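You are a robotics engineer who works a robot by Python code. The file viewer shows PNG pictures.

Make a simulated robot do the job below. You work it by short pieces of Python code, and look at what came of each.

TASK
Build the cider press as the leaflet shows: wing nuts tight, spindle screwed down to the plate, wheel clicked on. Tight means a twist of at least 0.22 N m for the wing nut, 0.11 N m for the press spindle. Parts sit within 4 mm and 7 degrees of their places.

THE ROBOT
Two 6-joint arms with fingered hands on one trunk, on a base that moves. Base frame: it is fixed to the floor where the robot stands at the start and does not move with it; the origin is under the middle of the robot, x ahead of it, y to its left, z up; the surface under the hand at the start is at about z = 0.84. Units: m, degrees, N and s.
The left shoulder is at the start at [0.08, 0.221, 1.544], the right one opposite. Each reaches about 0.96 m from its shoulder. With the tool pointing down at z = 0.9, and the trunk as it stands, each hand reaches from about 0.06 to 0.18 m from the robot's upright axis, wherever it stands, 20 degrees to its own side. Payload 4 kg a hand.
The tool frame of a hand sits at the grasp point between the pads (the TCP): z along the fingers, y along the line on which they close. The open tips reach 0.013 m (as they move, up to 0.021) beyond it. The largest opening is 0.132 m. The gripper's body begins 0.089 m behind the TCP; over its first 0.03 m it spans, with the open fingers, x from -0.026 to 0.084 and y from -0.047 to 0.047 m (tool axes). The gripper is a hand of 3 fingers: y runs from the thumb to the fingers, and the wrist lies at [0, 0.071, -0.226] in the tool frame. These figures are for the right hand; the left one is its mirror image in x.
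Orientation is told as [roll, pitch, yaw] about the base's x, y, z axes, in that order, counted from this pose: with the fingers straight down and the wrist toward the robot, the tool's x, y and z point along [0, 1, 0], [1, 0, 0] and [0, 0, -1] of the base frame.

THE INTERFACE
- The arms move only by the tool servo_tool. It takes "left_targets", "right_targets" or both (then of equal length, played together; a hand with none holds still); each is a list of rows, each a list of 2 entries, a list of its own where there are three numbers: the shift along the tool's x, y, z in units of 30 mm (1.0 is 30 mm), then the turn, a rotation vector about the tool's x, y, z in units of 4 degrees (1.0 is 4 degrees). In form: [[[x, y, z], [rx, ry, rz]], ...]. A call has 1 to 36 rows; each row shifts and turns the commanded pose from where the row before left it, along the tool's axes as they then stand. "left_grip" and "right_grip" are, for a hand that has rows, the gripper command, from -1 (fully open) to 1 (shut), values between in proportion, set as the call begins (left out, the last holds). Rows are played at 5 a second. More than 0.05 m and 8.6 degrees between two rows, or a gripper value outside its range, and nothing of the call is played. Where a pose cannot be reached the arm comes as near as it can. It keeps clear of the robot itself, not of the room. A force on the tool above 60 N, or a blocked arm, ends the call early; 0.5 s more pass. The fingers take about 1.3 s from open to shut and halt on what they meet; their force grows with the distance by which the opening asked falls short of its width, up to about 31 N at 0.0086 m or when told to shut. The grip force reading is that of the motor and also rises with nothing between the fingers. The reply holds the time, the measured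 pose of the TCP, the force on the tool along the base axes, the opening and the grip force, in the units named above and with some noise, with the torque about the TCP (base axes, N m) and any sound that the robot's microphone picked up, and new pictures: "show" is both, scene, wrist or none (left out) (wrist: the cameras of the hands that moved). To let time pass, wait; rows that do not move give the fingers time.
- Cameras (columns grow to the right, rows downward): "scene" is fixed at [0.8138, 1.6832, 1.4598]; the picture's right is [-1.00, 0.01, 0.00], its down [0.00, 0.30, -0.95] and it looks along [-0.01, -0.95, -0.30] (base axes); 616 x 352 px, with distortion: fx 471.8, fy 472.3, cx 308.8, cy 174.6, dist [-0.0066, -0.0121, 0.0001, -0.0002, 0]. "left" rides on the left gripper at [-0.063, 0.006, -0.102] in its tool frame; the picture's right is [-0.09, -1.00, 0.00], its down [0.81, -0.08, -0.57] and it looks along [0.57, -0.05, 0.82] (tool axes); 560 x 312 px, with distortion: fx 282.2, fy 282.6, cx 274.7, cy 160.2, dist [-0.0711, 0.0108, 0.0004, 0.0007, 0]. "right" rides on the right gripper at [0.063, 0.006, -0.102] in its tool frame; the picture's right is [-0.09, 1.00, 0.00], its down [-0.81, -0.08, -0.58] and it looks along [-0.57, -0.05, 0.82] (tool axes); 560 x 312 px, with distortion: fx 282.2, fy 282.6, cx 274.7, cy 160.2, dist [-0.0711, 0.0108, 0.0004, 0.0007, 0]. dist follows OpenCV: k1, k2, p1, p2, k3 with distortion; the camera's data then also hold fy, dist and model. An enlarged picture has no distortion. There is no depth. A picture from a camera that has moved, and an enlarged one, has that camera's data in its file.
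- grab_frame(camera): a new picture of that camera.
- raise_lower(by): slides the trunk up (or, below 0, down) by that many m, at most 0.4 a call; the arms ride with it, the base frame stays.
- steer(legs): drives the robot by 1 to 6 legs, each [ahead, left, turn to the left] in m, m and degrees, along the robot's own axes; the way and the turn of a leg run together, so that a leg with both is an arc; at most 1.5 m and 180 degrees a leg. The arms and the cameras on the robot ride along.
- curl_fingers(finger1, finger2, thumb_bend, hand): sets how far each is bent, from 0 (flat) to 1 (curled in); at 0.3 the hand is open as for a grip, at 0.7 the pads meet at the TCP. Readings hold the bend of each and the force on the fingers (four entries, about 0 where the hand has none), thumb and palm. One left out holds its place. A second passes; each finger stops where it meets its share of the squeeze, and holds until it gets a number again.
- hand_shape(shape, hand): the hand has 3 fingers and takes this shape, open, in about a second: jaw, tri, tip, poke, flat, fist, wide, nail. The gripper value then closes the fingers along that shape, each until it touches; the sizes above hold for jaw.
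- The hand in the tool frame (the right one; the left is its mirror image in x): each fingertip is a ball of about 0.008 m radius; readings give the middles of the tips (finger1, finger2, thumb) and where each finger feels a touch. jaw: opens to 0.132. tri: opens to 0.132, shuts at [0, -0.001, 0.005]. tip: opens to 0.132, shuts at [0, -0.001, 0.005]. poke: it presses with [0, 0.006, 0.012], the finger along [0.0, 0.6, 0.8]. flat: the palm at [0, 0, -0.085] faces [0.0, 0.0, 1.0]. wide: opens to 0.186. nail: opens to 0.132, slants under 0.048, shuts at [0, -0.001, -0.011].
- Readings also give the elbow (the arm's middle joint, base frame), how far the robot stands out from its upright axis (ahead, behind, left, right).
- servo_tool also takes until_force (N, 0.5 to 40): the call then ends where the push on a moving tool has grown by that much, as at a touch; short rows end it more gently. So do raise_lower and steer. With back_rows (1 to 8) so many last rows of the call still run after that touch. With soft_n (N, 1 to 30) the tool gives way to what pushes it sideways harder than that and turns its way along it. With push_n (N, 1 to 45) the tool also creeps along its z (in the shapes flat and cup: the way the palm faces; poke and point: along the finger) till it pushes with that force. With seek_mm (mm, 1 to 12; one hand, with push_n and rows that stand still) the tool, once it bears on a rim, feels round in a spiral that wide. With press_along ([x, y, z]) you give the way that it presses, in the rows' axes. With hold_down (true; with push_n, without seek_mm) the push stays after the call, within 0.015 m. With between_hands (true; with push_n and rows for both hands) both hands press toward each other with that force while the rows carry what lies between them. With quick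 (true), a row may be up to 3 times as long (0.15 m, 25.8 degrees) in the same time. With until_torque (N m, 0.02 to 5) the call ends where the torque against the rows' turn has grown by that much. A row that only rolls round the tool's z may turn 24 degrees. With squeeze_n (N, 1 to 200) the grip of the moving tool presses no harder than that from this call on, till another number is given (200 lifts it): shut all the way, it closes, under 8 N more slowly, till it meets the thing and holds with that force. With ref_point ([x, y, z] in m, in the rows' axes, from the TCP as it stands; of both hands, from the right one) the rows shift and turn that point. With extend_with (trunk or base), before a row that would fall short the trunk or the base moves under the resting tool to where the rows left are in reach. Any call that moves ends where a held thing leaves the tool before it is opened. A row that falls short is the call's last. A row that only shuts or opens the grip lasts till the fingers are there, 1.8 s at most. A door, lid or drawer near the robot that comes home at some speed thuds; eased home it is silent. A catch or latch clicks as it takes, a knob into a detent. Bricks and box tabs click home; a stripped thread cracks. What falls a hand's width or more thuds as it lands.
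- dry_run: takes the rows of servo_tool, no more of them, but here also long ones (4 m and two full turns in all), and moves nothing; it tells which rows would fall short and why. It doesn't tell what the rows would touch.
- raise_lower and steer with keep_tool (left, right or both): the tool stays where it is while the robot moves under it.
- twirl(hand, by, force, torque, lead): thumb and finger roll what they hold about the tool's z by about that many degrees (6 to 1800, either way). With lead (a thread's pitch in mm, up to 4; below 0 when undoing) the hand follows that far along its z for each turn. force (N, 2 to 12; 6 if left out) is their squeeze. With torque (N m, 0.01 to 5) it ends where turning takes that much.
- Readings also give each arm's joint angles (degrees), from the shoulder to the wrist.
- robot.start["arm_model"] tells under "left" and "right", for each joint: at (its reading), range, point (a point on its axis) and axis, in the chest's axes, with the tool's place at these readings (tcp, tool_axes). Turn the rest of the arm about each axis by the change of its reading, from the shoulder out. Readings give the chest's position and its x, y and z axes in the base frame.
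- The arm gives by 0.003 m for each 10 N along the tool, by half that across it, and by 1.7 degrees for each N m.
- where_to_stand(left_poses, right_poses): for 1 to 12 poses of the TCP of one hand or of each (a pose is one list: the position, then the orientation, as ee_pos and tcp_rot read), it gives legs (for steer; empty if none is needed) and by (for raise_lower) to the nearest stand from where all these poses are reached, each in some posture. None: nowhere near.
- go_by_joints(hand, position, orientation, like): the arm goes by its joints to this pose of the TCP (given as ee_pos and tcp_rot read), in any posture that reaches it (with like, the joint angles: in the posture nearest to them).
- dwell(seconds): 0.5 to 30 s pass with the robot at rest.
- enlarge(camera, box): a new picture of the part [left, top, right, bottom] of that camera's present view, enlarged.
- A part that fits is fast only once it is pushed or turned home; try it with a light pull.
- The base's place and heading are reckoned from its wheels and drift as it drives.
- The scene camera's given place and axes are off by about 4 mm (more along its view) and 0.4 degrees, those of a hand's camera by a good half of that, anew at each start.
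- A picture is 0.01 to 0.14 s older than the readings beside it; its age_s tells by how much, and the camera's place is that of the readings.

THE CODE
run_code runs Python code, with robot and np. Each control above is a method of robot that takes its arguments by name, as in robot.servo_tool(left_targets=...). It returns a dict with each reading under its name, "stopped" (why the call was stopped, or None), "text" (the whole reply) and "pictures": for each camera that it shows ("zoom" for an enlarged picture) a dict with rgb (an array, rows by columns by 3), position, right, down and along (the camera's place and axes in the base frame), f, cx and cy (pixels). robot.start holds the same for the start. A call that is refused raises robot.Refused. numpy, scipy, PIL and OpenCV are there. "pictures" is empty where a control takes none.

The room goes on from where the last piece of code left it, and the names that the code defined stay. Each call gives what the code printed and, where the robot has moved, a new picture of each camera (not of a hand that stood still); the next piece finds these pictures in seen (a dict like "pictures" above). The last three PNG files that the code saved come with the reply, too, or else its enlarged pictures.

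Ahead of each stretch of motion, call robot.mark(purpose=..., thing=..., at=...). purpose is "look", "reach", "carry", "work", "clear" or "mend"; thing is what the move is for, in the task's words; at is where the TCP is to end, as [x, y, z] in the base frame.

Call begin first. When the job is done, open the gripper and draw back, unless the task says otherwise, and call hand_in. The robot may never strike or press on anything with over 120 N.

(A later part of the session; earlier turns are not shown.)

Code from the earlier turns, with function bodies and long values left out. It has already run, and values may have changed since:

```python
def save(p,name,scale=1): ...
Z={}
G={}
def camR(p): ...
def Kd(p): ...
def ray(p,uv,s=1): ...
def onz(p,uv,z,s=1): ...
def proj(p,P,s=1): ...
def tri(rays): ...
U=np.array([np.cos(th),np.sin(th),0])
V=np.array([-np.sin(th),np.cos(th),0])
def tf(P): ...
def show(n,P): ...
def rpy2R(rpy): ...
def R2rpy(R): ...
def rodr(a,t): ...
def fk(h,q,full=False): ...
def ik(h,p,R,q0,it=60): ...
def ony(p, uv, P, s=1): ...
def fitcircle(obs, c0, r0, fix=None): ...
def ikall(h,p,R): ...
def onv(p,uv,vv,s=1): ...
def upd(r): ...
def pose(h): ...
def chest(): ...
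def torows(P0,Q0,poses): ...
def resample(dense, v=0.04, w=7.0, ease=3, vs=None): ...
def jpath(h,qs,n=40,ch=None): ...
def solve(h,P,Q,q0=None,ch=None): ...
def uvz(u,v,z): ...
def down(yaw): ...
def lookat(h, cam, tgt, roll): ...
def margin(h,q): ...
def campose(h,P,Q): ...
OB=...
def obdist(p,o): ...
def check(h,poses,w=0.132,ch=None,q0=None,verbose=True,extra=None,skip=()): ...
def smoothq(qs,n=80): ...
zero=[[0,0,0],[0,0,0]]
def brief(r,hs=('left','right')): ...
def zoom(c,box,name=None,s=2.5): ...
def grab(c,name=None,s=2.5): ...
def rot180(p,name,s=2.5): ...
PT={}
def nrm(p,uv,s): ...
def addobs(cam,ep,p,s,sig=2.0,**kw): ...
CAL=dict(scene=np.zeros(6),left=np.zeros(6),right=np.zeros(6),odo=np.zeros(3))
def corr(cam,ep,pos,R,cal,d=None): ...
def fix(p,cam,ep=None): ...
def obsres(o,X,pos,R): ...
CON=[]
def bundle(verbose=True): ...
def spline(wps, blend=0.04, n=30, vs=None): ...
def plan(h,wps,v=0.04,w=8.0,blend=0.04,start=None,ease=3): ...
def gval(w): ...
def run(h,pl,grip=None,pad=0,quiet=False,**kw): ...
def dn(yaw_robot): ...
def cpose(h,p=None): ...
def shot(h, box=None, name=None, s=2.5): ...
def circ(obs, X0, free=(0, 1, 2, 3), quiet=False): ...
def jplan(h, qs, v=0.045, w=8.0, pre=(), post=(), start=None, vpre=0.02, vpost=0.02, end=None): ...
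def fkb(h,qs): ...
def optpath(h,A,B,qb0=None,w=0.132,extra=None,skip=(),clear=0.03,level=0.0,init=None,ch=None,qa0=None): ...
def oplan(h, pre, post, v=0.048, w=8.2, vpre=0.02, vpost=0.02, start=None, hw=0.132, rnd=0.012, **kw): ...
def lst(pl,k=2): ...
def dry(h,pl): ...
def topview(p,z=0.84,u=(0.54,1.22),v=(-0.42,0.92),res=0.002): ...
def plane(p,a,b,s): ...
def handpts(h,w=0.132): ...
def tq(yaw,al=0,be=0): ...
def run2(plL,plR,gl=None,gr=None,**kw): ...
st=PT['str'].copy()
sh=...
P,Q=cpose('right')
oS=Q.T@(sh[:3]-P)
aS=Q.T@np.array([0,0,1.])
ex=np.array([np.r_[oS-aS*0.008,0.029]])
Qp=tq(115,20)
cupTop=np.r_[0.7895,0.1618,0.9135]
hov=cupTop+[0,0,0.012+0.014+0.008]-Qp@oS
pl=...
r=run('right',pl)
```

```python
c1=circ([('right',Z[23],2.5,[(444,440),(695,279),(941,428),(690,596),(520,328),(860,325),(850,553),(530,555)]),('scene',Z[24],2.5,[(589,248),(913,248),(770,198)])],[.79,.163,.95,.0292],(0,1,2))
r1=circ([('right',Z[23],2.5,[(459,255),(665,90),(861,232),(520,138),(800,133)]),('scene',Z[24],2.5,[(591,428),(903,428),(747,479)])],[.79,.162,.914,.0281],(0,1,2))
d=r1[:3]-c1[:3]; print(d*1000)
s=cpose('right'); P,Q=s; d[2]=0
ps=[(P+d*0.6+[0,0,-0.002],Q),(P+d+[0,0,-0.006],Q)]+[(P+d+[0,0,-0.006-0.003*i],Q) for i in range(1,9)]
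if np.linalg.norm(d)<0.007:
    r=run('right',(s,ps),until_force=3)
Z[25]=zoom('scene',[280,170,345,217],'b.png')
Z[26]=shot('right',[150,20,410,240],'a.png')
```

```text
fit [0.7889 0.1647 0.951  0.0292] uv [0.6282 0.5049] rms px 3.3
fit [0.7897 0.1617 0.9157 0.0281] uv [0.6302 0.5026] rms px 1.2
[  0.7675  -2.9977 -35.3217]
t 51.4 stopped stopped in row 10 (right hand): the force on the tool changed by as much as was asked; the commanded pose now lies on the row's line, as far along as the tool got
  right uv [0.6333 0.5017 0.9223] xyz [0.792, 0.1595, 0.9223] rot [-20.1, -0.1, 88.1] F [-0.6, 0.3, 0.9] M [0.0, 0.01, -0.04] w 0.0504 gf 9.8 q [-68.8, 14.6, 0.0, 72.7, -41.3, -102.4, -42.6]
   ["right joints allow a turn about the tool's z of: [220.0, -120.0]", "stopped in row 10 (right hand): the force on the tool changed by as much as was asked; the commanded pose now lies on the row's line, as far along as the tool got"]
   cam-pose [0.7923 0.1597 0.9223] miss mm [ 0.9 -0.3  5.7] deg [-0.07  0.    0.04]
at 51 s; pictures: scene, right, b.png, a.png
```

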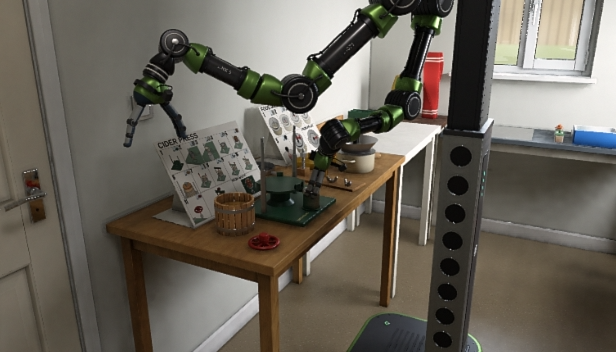

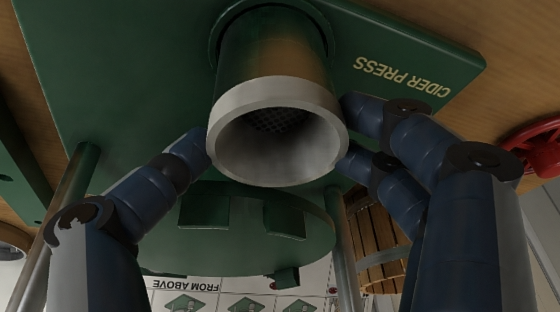

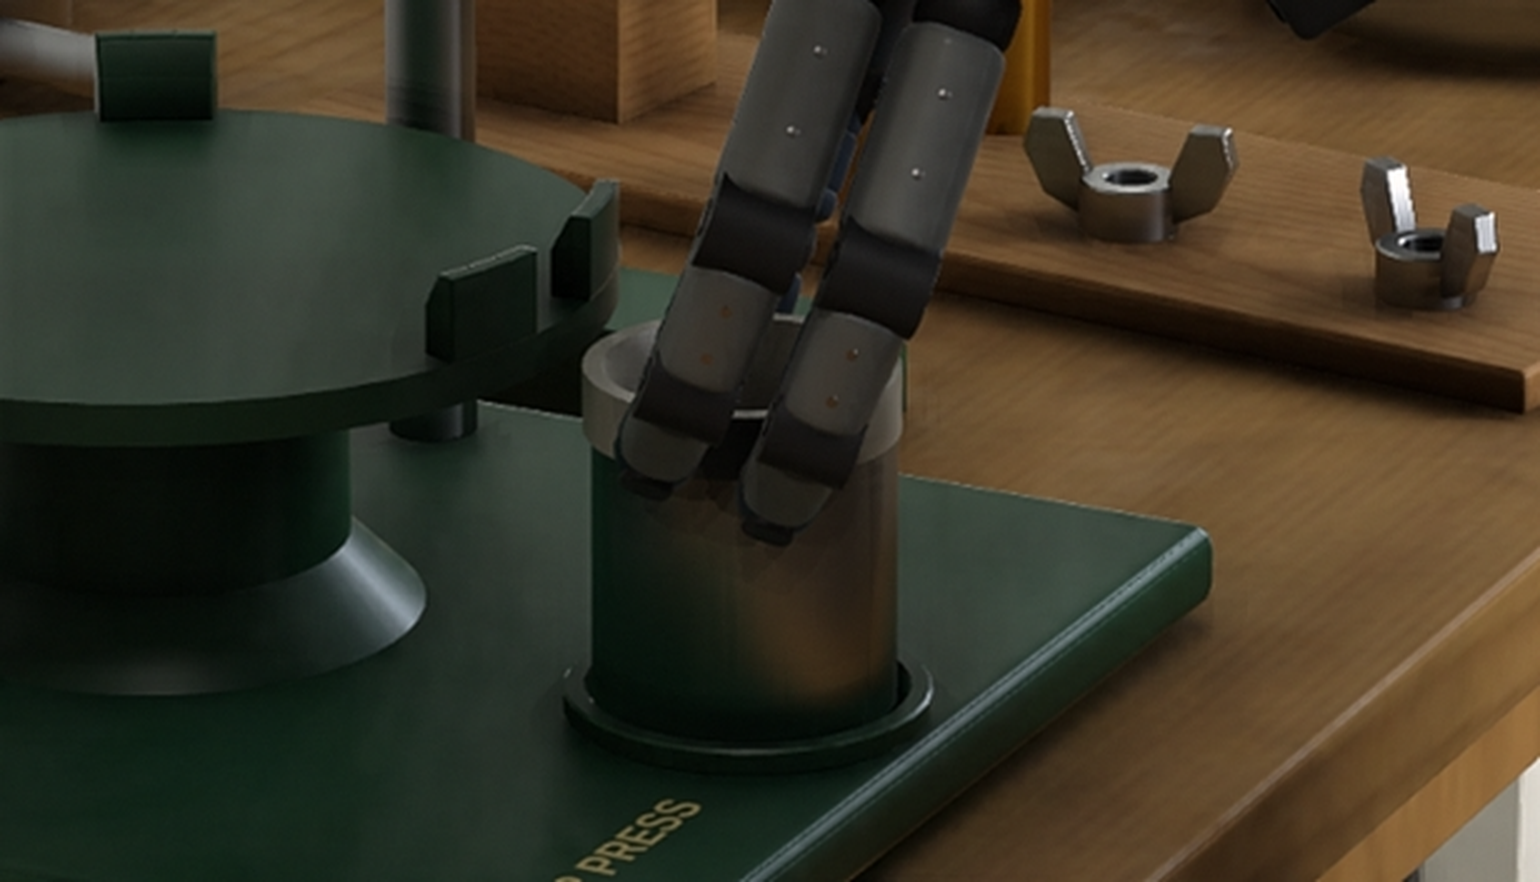

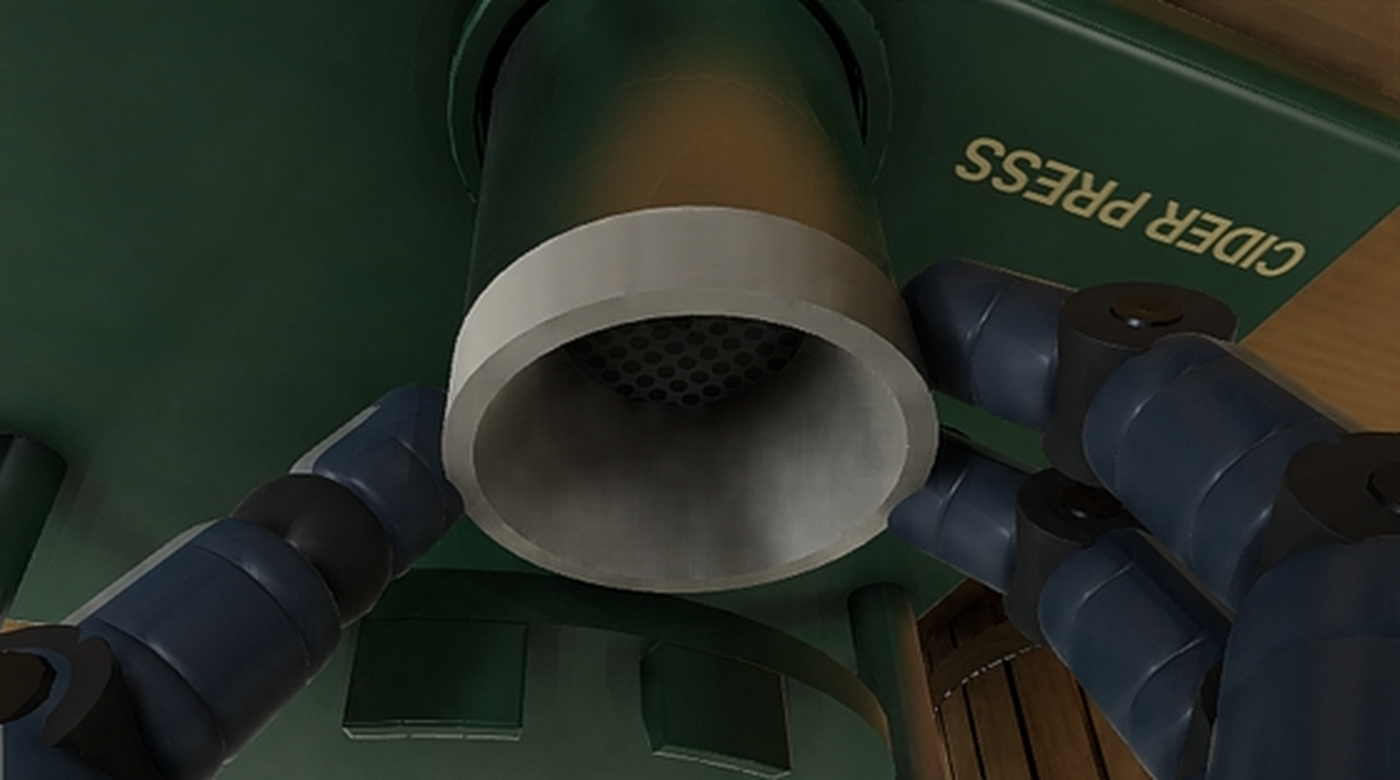

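```python
PT['plat']=np.r_[.899,.104,.93,.088]
addobs('scene',0,Z[4],2.5,plat=[(226,200),(680,88),(480,93),(870,120),(590,321),(430,313),(760,303),(240,163)])
addobs('right',1,Z[12],2.5,plat=[(0,573),(100,566),(250,579),(380,622)])
addobs('right',1,G['r2'],2.5,sig=2.5,plat=[(700,745),(800,727),(620,733),(700,562),(800,580)])
addobs('left',0,Z[10],2.5,sig=2.5,plat=[(431,635),(815,628),(630,738),(540,728),(730,718)])
addobs('left',1,G['l2'],2.5,sig=2.5,plat=[(435,372),(400,443),(340,471)])
CON.append(lambda X:((X['shL'][:2]+X['shR'][:2])/2-X['plat'][:2])/0.0005)
bundle(False); print(PT['plat'],tf(PT['plat'][:3]),PT['shL'],PT['shR'],PT['ring']); 
for k in CAL: print(k,(CAL[k]*1000).round(1))
pc=PT['plat'][:3]; S4=fix(Z[4],'scene')
def polar(P): d=P-pc; return 'r %.4f az %.1f'%(np.hypot(d[0],d[1]),np.degrees(np.arctan2(d@V,d@U)))
for n,uv in dict(BR1=(552,96),BR2=(643,96),FL_out1=(833,290),FL_out2=(903,264),FL_in=(812,284),FR_out1=(941,240),FR_in=(912,235),BL=(300,278)).items(): print(n,polar(onz(S4,uv,pc[2],2.5)))
print('lug top',ony(S4,(550,28),onz(S4,(552,96),pc[2],2.5),2.5))
L10=fix(Z[10],'left',0)
for n,uv in dict(BR_a=(470,686),BR_b=(503,707),BL_a=(768,703),BL_b=(793,681)).items(): print(n,polar(onz(L10,uv,pc[2],2.5)))
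print('post axis',np.degrees(np.arctan2((PT['shL']-PT['shR'])@V,(PT['shL']-PT['shR'])@U)), 'ring',polar(PT['ring'][:3]))
tr=PT['tray']; print(tr,tf(tr[:3]))
```

```text
[0.9    0.1046 0.9305 0.0868] [0.7544 0.5018 0.9305] [0.9489 0.1996 1.0093] [0.8503 0.0096 1.0094] [0.7892 0.1628 0.8641 0.0296]
scene [-0.1  2.2  1.5 -2.   1.1 -0.7]
left [ 0.2 -0.7 -0.7 -3.6  0.8  2.1]
right [ 0.6 -1.  -0.1 -0.  -1.1 -3.1]
odo [-4.7 -4.3  1. ]
BR1 r 0.0798 az -52.5
BR2 r 0.0788 az -68.7
FL_out1 r 0.0877 az 158.0
FL_out2 r 0.0877 az 173.6
FL_in r 0.0815 az 157.3
FR_out1 r 0.0876 az -174.0
FR_in r 0.0800 az -173.3
BL r 0.0860 az 69.1
lug top [0.9146 0.0262 0.948 ]
BR_a r 0.0823 az -68.9
BR_b r 0.0820 az -52.3
BL_a r 0.0809 az 49.3
BL_b r 0.0811 az 66.1
post axis 89.58930930820351 ring r 0.1251 az 179.3
[ 1.0215 -0.3211  0.8666  0.0781] [1.056  0.1777 0.8666]
at 51 s; pictures: none, as the robot has not moved
```

```python
OB.update(plat=('cyl',0.7544,0.5018,0.088,0.947),cup=('cyl',0.6298,0.5027,0.03,0.927),postL=('cyl',0.7547,0.6087,0.009,1.12),postR=('cyl',0.7533,0.3946,0.009,1.12))
Qt=dn(131.5); gt=np.r_[tr[:2],0.856]; c,C=chest()
for D in (0.18,0.2,0.22,0.24):
    q,e=solve('right',gt,Qt,[-10,50,0,40,-40,-70,-110],(c-[0,0,D],C)); print(D,q.round(0),e)
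D=0.24
s=cpose('right');P,Q=s
hv=gt+[0,0,D+0.04]
pl=oplan('right',[(P+[0,0,0.03]-0.006*U,Q)],[(hv,Qt)],hw=0.08,qb0=[-10,50,0,50,-40,-80,-110],clear=0.045,init=-0.08*V-0.08*U,vpre=0.02)
check('right',pl[1],w=0.08); lst(pl)
for d in (0.08,0.16,0.24): check('right',[(hv-[0,0,d],Qt)],w=0.186,ch=(c-[0,0,d],C))
check('right',[(gt,Qt)],w=0.186,ch=(c-[0,0,D],C))
if dry('right',pl):
    robot.mark(purpose='clear',thing='strainer',at=(P+[0,0,0.03]).tolist())
    r=upd(robot.servo_tool(right_targets=[zero],right_grip=gval(0.078)))
    robot.mark(purpose='reach',thing='juice tray',at=gt.tolist())
    r=run('right',pl)
Z[27]=zoom('scene',[280,170,345,217],'b.png')
```

```text
0.18 [ -12.   61.    0.   12.  -41.  -58. -102.] 0.0007959386787636922
0.2 [ -12.   55.    0.   28.  -38.  -66. -109.] 3.67453381003877e-05
0.22 [ -12.   53.    0.   35.  -36.  -70. -112.] 0.0001004323686771291
0.24 [ -12.   53.    0.   39.  -36.  -73. -115.] 6.67293263902695e-05
right 17 rows; ik err 0.0001 margin 7 jump 12 q [ -12.   52.    0.   46.  -35.  -79. -119.] [('cup', (0.008, 0)), ('plat', (0.012, 0)), ('postR', (0.045, 7)), ('base', (0.046, 0)), ('table', (0.071, 0))]
    [0.632 0.502 0.929] [-20.  -0. 115.]
    [0.63  0.494 0.959] [-20.  -0. 115.]
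    [0.655 0.426 0.992] [-17.  -0. 119.]
    [0.694 0.345 1.019] [-13.   0. 124.]
    [0.757 0.282 1.048] [-10.   0. 127.]
    [0.841 0.247 1.071] [ -7.   0. 128.]
    [0.928 0.222 1.097] [ -4.   0. 129.]
    [1.013 0.192 1.124] [ -1.   0. 131.]
    [1.056 0.178 1.136] [  0.   0. 132.]
    [1.056 0.178 1.136] [  0.   0. 132.]
right 1 rows; ik err 0.0000 margin 36 jump 76 q [ -12.   53.    0.   46.  -35.  -79. -119.] [('leaf2', (0.049, 0)), ('wall', (0.054, 0)), ('leaf1', (0.083, 0)), ('spindle', (0.163, 0)), ('tray', (0.175, 0))]
right 1 rows; ik err 0.0000 margin 36 jump 76 q [ -12.   53.    0.   46.  -35.  -79. -119.] [('wall', (0.054, 0)), ('leaf2', (0.06, 0)), ('leaf1', (0.091, 0)), ('tray', (0.097, 0)), ('table', (0.122, 0))]
right 1 rows; ik err 0.0000 margin 36 jump 76 q [ -12.   53.    0.   46.  -35.  -79. -119.] [('tray', (0.024, 0)), ('table', (0.042, 0)), ('wall', (0.054, 0)), ('leaf1', (0.066, 0)), ('leaf2', (0.075, 0))]
right 1 rows; ik err 0.0000 margin 37 jump 72 q [ -12.   53.    0.   39.  -36.  -73. -115.] [('table', (0.002, 0)), ('tray', (0.007, 0)), ('wall', (0.054, 0)), ('leaf1', (0.063, 0)), ('spindle', (0.078, 0))]
dry: ['every row is in reach']
t 56.9 stopped None
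  right uv [1.0529 0.1751 1.1358] xyz [1.0176, -0.322, 1.1358] rot [0.2, 0.0, 104.0] F [-1.1, 0.5, -0.2] M [0.0, 0.0, 0.02] w 0.0778 gf 0.0 q [-12.0, 50.6, 0.0, 50.7, -34.7, -81.1, -119.8]
   ["right joints allow a turn about the tool's z of: [30.0, -40.0]"]
   cam-pose [ 1.0179 -0.322   1.1365] miss mm [-3.6 -0.9  0.5] deg [-0.03  0.26 -0.46]
at 57 s; pictures: scene, right, b.png
```

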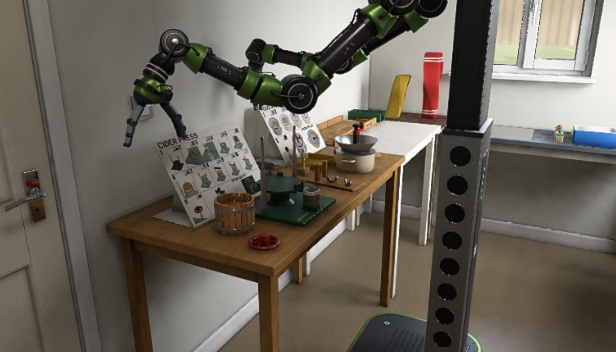

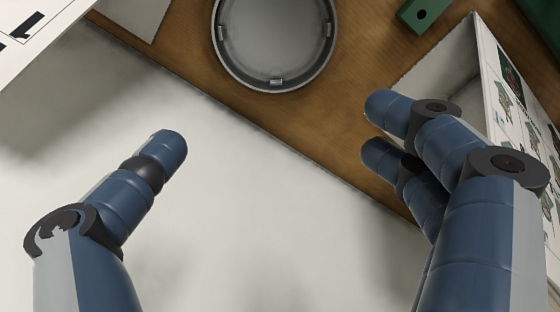

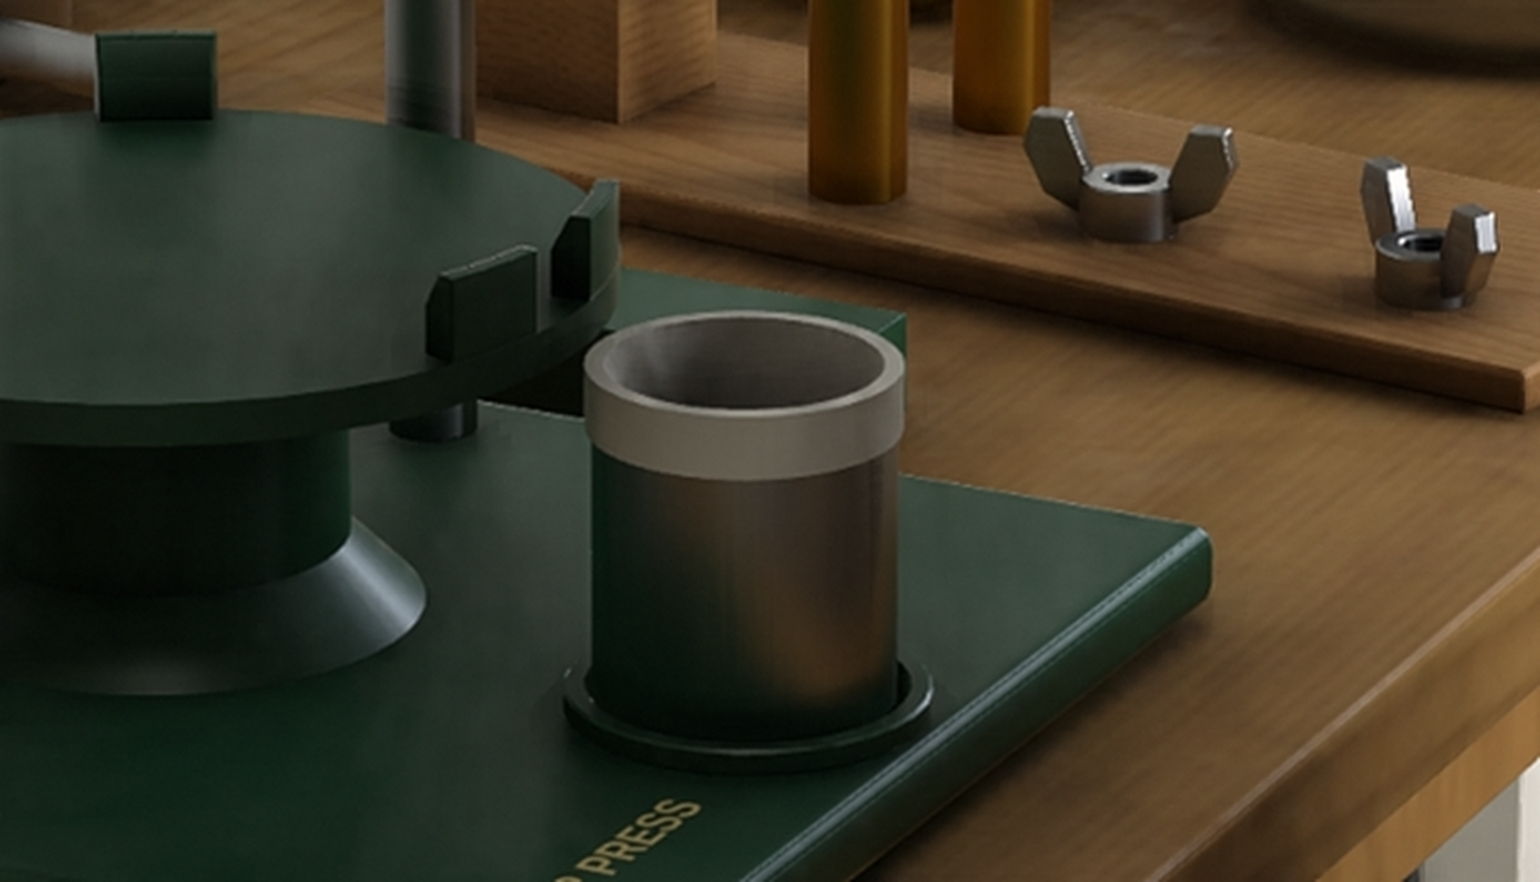

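```python
r=upd(robot.hand_shape(shape='wide',hand='right')); print(r['right_width'],r['right_fingertips'],r['right_bend'])
r=upd(robot.raise_lower(by=-0.24)); brief(r,('right',))
G['r11']=shot('right',None,'a.png')
```

```text
0.1858 [[0.0114, 0.1, -0.012], [-0.0131, 0.1007, -0.0115], [0.0003, -0.1017, -0.0138]] [0.03, 0.03, 0.18]
t 61.2 stopped None
  right uv [1.0539 0.1754 0.8982] xyz [1.0186, -0.3222, 0.8982] rot [0.1, 0.1, 104.0] F [-0.2, -0.2, 0.0] M [-0.01, 0.04, 0.04] w 0.1859 gf 0.0 q [-12.1, 50.6, 0.0, 50.8, -34.8, -81.0, -119.7]
at 61 s; pictures: scene, right, left, a.png
```

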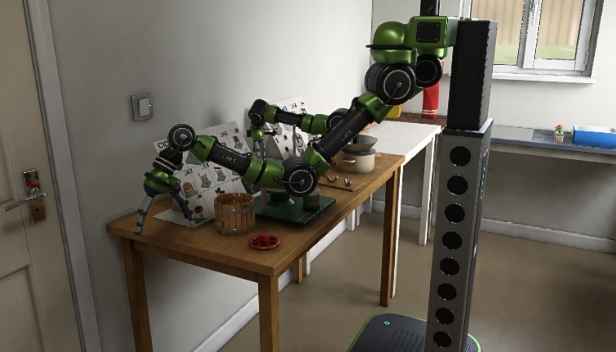

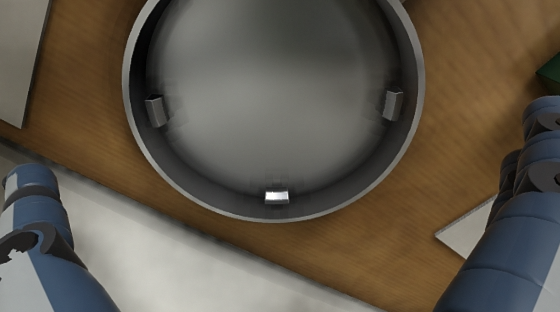

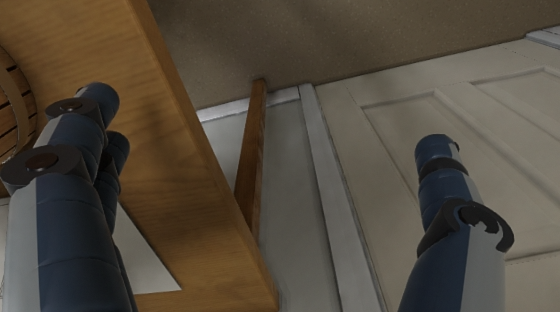

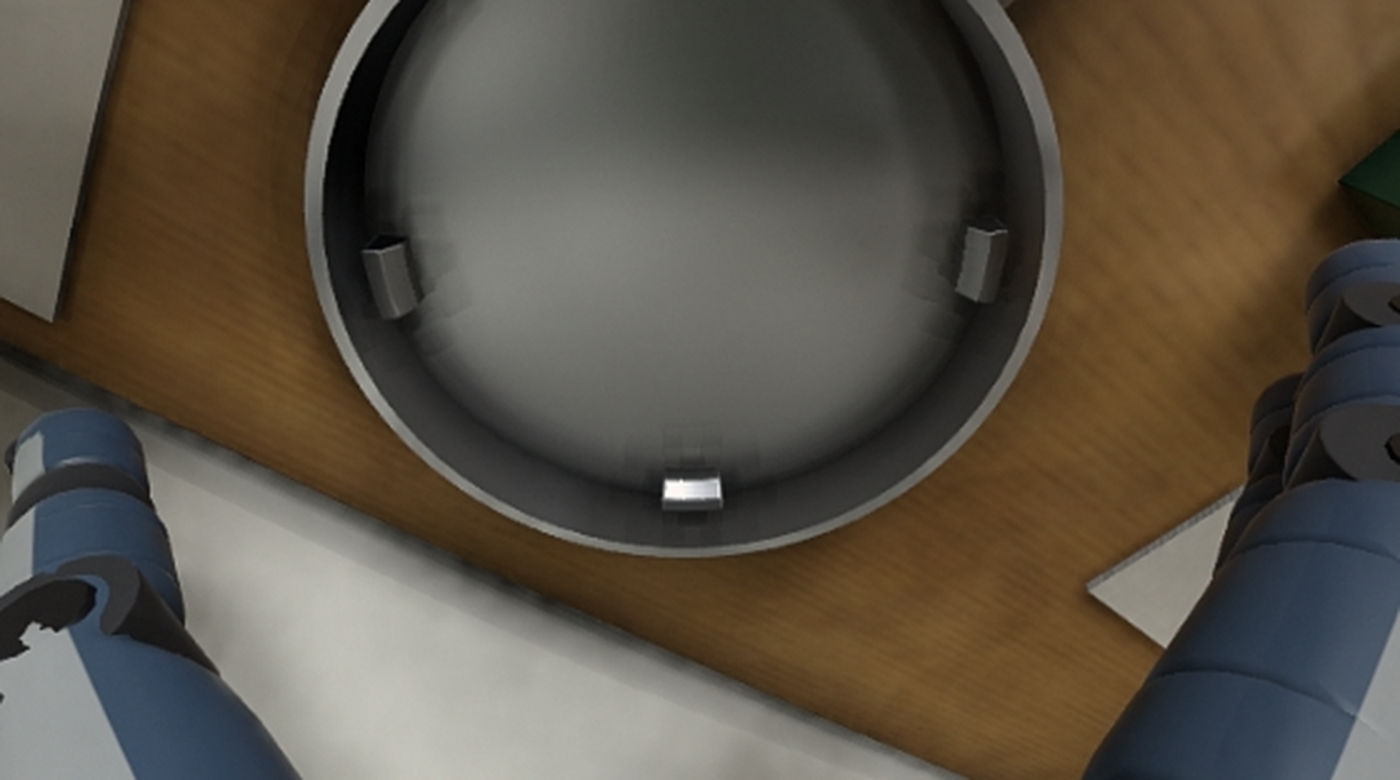

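```python
addobs('right',1,G['r11'],2.5,tray=[(304,190),(1063,200),(690,557),(420,455),(950,455),(345,35),(1030,45)],lfc=(1088,589))
bundle(False); tr=PT['tray'].copy(); print(tr,tf(tr[:3]),CAL['right']*1000)
def az(P,c): d=P[:2]-c[:2]; return round(float(np.degrees(np.arctan2(d@V[:2],d@U[:2]))),1),round(float(np.hypot(*d)),4)
R18=fix(Z[18],'right');R11=fix(G['r11'],'right')
print([az(onz(R18,uv,0.857,2.5),tr) for uv in [(385,103),(738,390),(501,694),(162,475)]], az(onz(R18,(652,142),.853,2.5),tr),az(onz(R18,(748,3),.85,2.5),tr))
print([az(onz(R11,uv,0.857,2.5),tr) for uv in [(990,266),(692,503),(379,285)]])
Qt=dn(131.8); gt=np.r_[tr[:2],0.855]+Qt[:,1]*0.0005
pl=plan('right',[(gt+[0,0,0.025],Qt),(gt,Qt)],v=0.015,blend=0.01)
r=run('right',pl,until_force=5)
if not r['stopped']:
    r=upd(robot.servo_tool(right_targets=[zero],right_grip=1.0,squeeze_n=16)); brief(r,('right',)); print(r['right_fingertips'],r['right_finger forces'])
G['r12']=shot('right',None,'a.png')
```

```text
[ 1.0214 -0.3216  0.8668  0.0782] [1.056  0.1772 0.8668] [ 0.7168 -0.5914 -0.4405  0.721  -1.7653 -2.544 ]
[(-143.7, 0.0705), (128.5, 0.0691), (38.3, 0.0678), (-52.7, 0.0687)] (172.0, 0.0783) (172.0, 0.1104)
[(128.8, 0.0675), (37.1, 0.0674), (-53.3, 0.0694)]
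t 63.5 stopped None
  right uv [1.0555 0.1789 0.854 ] xyz [1.0217, -0.3198, 0.854] rot [-0.1, 0.0, 105.1] F [0.1, 0.2, 0.6] M [0.02, 0.0, -0.02] w 0.1859 gf 0.0 q [-12.2, 50.6, 0.0, 43.3, -35.4, -74.3, -115.9]
   ["right joints allow a turn about the tool's z of: [20.0, -40.0]"]
   cam-pose [ 1.0212 -0.3205  0.8532] miss mm [-0.   0.6 -1.8] deg [-0.06 -0.04  0.28]
t 65.6 stopped None
  right uv [1.0563 0.1785 0.855 ] xyz [1.0222, -0.3205, 0.855] rot [-0.1, 0.3, 104.9] F [0.4, -1.8, 2.7] M [-0.13, -0.03, -0.05] w 0.1575 gf 15.8 q [-12.2, 50.6, 0.0, 43.5, -35.5, -74.3, -115.9]
   ["right joints allow a turn about the tool's z of: [20.0, -40.0]"]
[[0.0119, 0.0836, -0.0008], [-0.0119, 0.0845, -0.001], [0.0003, -0.0878, -0.0042]] [7.5, 7.9, 0.0, 0.0, 17.3, 0.0]
at 66 s; pictures: scene, right, a.png
```

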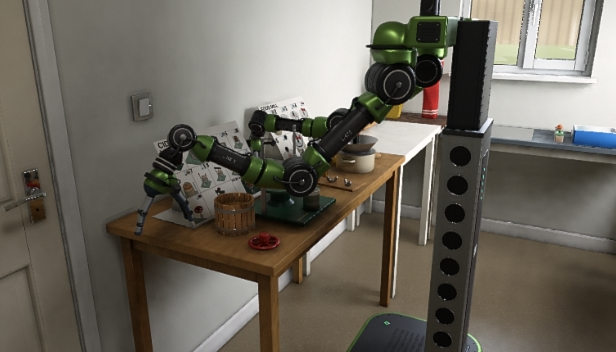

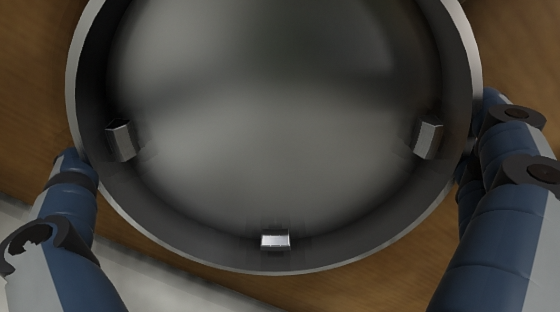

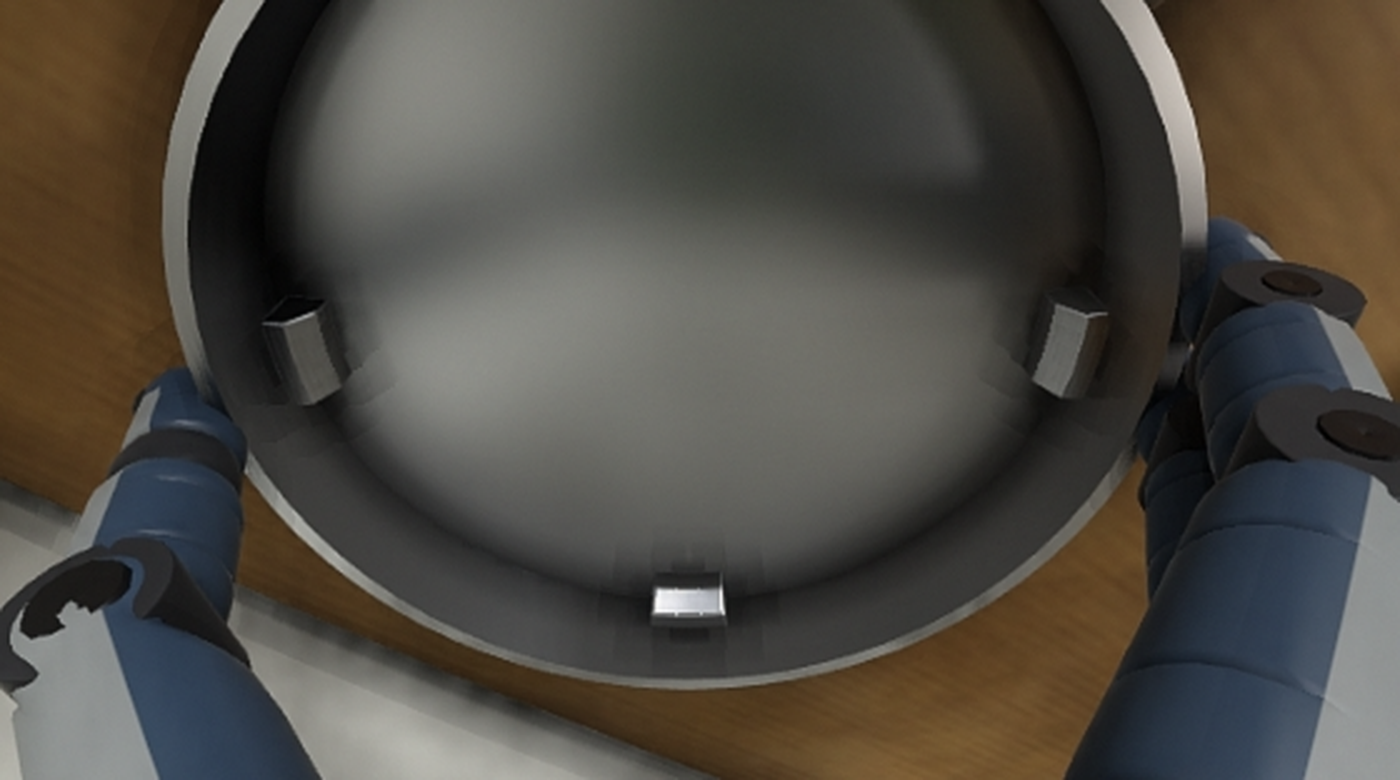

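```python
t0_=circ([('right',G['r12'],2.5,[(163,215),(1208,215),(690,689),(370,603),(1010,592),(205,35),(1165,40)])],tr,(0,1,2))
s=cpose('right');P,Q=s
robot.mark(purpose='carry',thing='juice tray',at=[float(pc[0]),float(pc[1]),0.945])
pl=plan('right',[(P+[0,0,0.03],Q)],v=0.012)
r=run('right',pl,pad=2); print(r['right_fingertips'],r['right_finger forces'])
G['r13']=shot('right',None,'a.png')
Z[28]=zoom('scene',[235,135,305,180],'b.png',2.5)
```

```text
fit [ 1.022  -0.3208  0.8672  0.0782] uv [1.0562 0.1782] rms px 2.6
t 67.2 stopped stopped in row 6 (right hand): the held thing left the tool; the commanded pose is now the measured one
  right uv [1.0554 0.1768 0.8806] xyz [1.0206, -0.3216, 0.8806] rot [-0.2, -0.1, 105.0] F [0.2, 0.6, -0.2] M [-0.01, 0.0, 0.01] w 0.1048 gf 0.1 q [-12.1, 50.4, 0.0, 48.3, -34.5, -78.1, -118.8]
   ["right joints allow a turn about the tool's z of: [30.0, -40.0]", 'stopped in row 6 (right hand): the held thing left the tool; the commanded pose is now the measured one']
   cam-pose [ 1.0199 -0.3209  0.8804] miss mm [-2.  -0.3 -4.6] deg [0.36 0.09 0.07]
[[0.0119, 0.0613, 0.0056], [-0.0118, 0.0589, 0.0061], [0.0008, -0.0613, 0.0043]] [0.1, 0.0, 0.0, 0.1, 0.1, 0.1]
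at 68 s; pictures: scene, right, a.png, b.png
```

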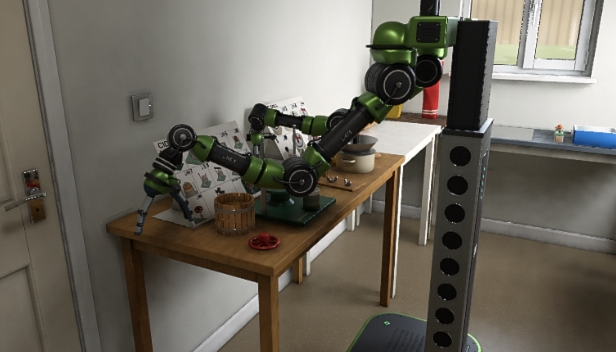

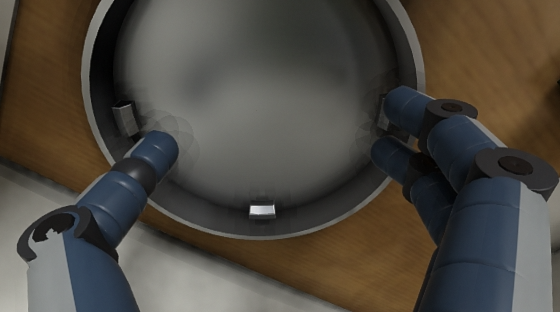

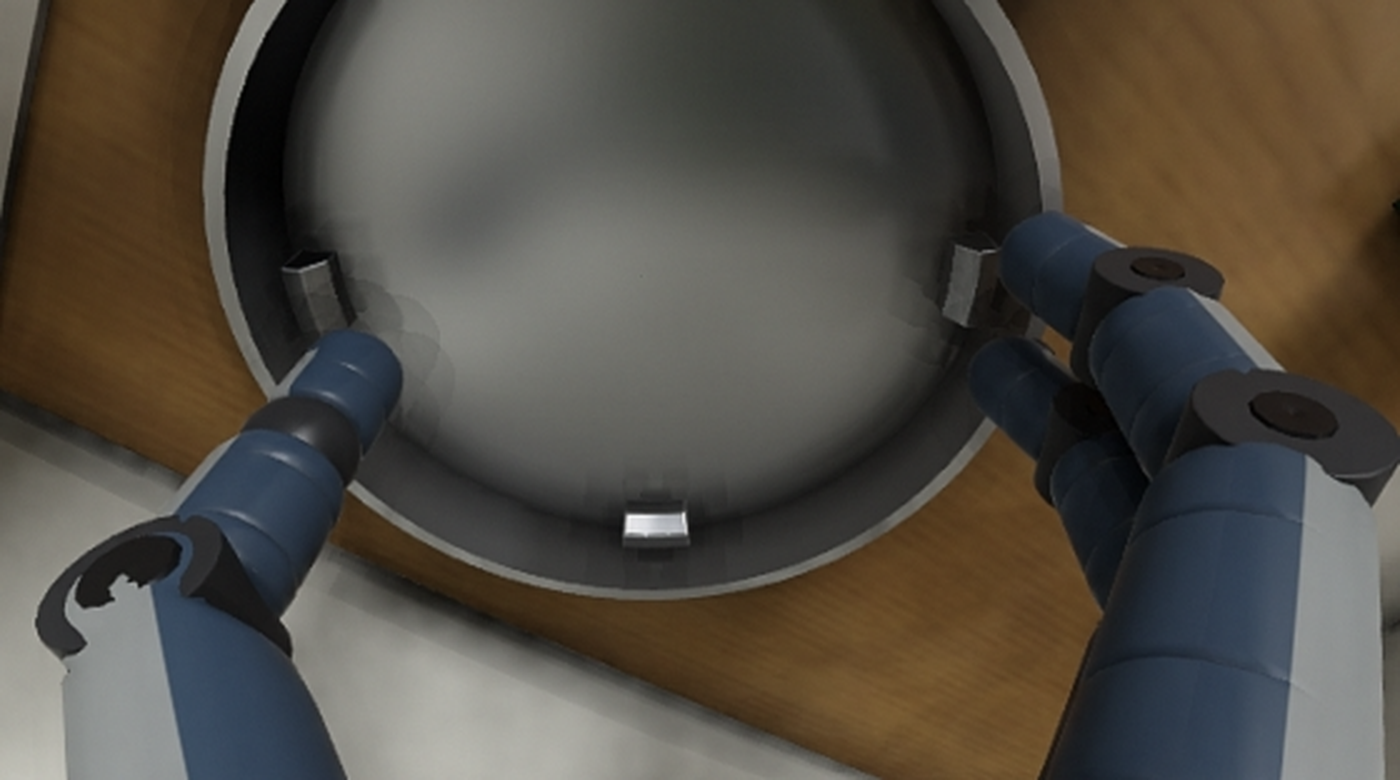

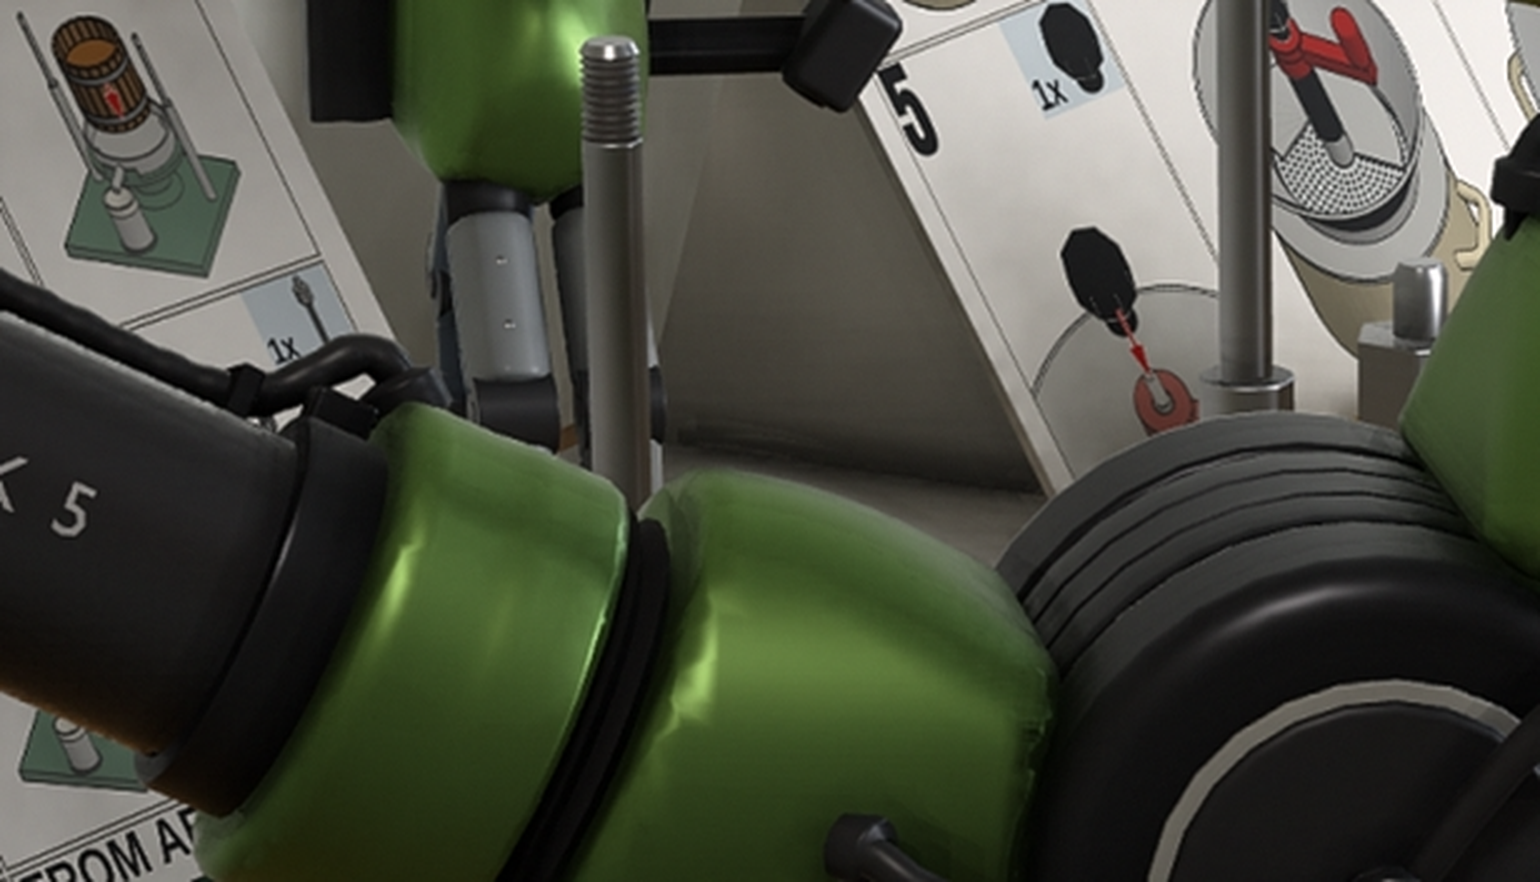

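```python
t1=circ([('right',G['r13'],2.5,[(203,180),(1061,185),(650,601),(400,520),(900,522),(240,30),(1025,35)])],tr,(0,1,2))
R13=fix(G['r13'],'right'); R12=fix(G['r12'],'right')
lug=[az(onz(R13,uv,0.857,2.5),t1) for uv in [(987,290),(656,539),(299,303)]]; print(lug)
print([az(onz(R12,uv,0.857,2.5),t0_) for uv in [(1091,355),(688,616),(283,360)]])
yawT=np.mean([lug[0][0]+45,lug[1][0]+135,lug[2][0]+225])-0.5; print('spout az',yawT)
Qt=dn(yawT-14); gt=np.r_[t1[:2],0.862]
s=cpose('right');P,Q=s
pl=plan('right',[(np.r_[t1[:2],0.884],Qt),(gt,Qt)],v=0.012,blend=0.006)
check('right',pl[1],w=0.09,skip=['tray']); dry('right',pl)
```

```text
fit [ 1.0215 -0.3298  0.8662  0.0782] uv [1.0598 0.1699] rms px 2.9
[(129.0, 0.0689), (38.1, 0.0669), (-53.3, 0.0691)]
[(129.8, 0.0689), (37.5, 0.0647), (-55.1, 0.0686)]
spout az 172.4333333333333
right 7 rows; ik err 0.0001 margin 26 jump 8 q [  -9.   47.    0.   52.  -21.  -64. -146.] [('table', (0.008, 6)), ('leaf2', (0.051, 6)), ('wall', (0.056, 6)), ('spindle', (0.062, 6)), ('leaf1', (0.07, 0))]
dry: ['every row is in reach']
at 70 s; pictures: scene, right
```

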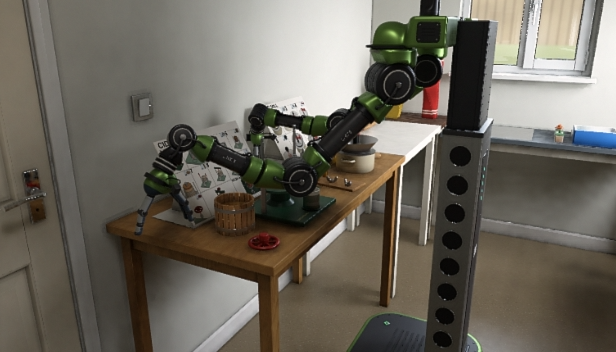

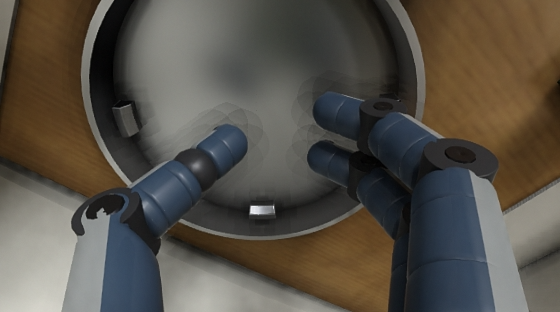

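```python
def gw(w): return float(np.clip(1-2*w/0.186,-1,1))
robot.mark(purpose='mend',thing='juice tray',at=gt.tolist())
r=run('right',pl,grip=gw(0.098),until_force=5); print(r['right_fingertips'])
G['r14']=shot('right',None,'a.png')
```

```text
t 72.0 stopped None
  right uv [1.0609 0.1711 0.8619] xyz [1.0229, -0.3292, 0.8619] rot [0.1, 0.2, 131.2] F [-0.3, -0.4, -0.2] M [0.01, -0.05, -0.01] w 0.0994 gf 0.0 q [-9.6, 45.7, 0.0, 54.0, -21.8, -65.3, -145.6]
   ["right joints allow a turn about the tool's z of: [40.0, -20.0]"]
   cam-pose [ 1.0227 -0.3286  0.8619] miss mm [ 1.3  1.1 -0.1] deg [-0.29 -0.08 -0.25]
[[0.0119, 0.0574, 0.0052], [-0.0112, 0.0569, 0.0061], [-0.0004, -0.0588, 0.0035]]
at 72 s; pictures: scene, right, a.png
```

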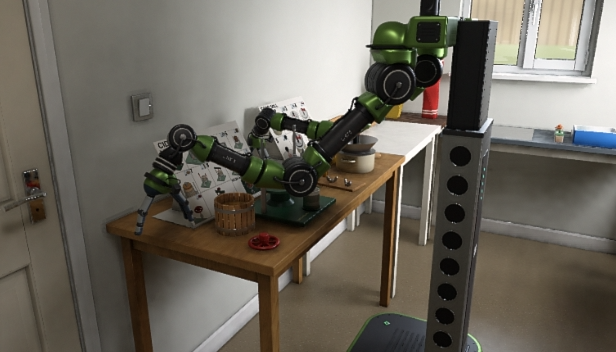

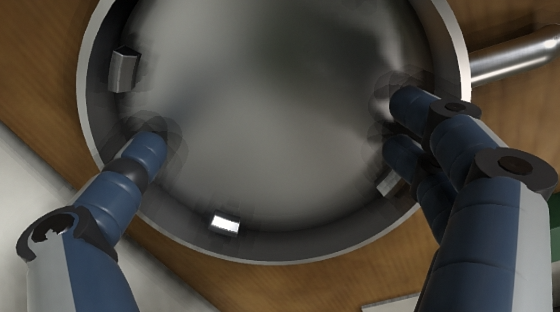

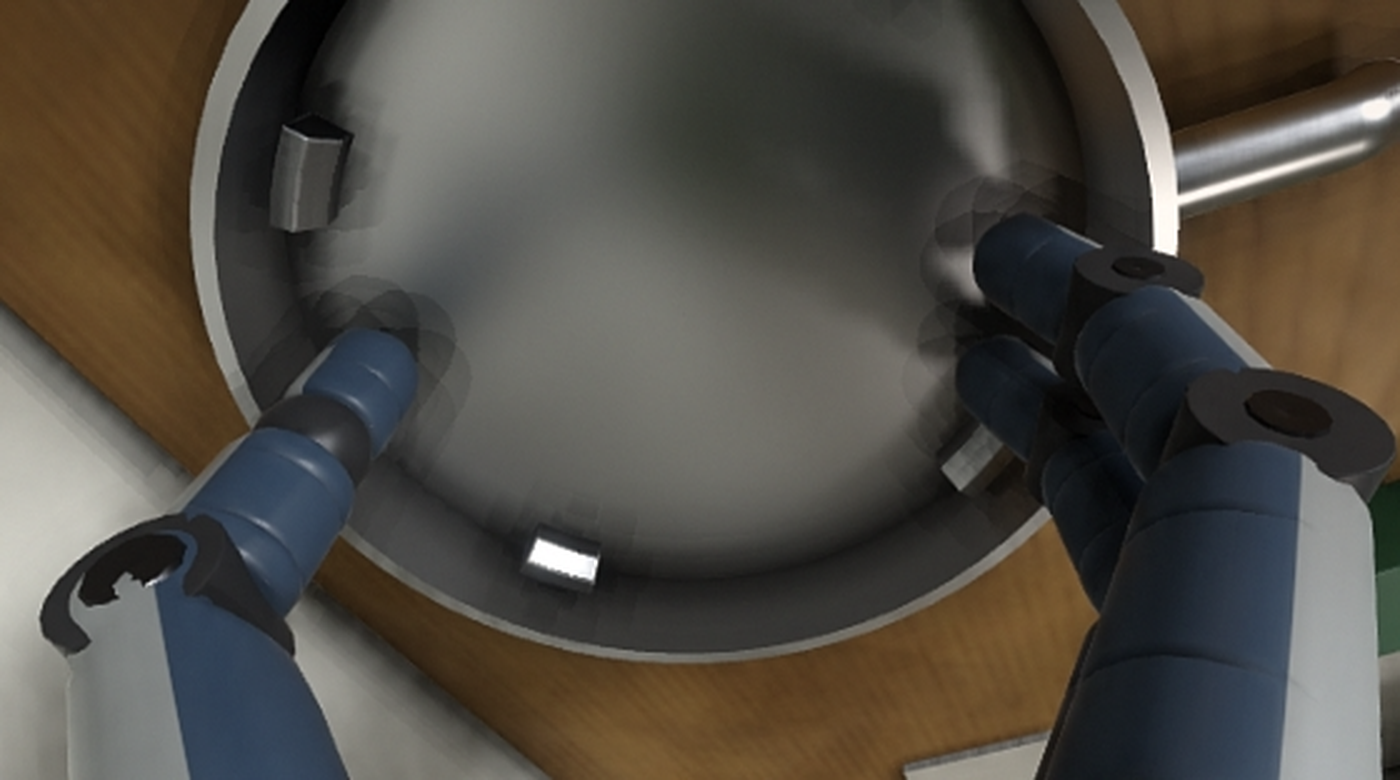

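```python
r=upd(robot.servo_tool(right_targets=[zero]*3,right_grip=gw(0.128))); brief(r,('right',)); print(r['right_fingertips'],r['right_finger forces'],r['right_bend'])
G['r15']=shot('right',None,'a.png')
```

```text
t 73.6 stopped None
  right uv [1.0621 0.1718 0.8635] xyz [1.0243, -0.3291, 0.8635] rot [0.0, 0.6, 131.0] F [-0.1, 1.1, 3.5] M [0.07, -0.14, 0.04] w 0.1261 gf 0.0 q [-9.6, 45.6, 0.0, 54.3, -21.9, -65.2, -145.5]
   ["right joints allow a turn about the tool's z of: [40.0, -20.0]"]
[[0.0123, 0.065, 0.007], [-0.0123, 0.0647, 0.0069], [-0.0001, -0.064, 0.0071]] [14.2, 16.4, 0.0, 0.0, 22.6, 0.0] [0.35, 0.35, 0.32]
at 74 s; pictures: scene, right, a.png
```

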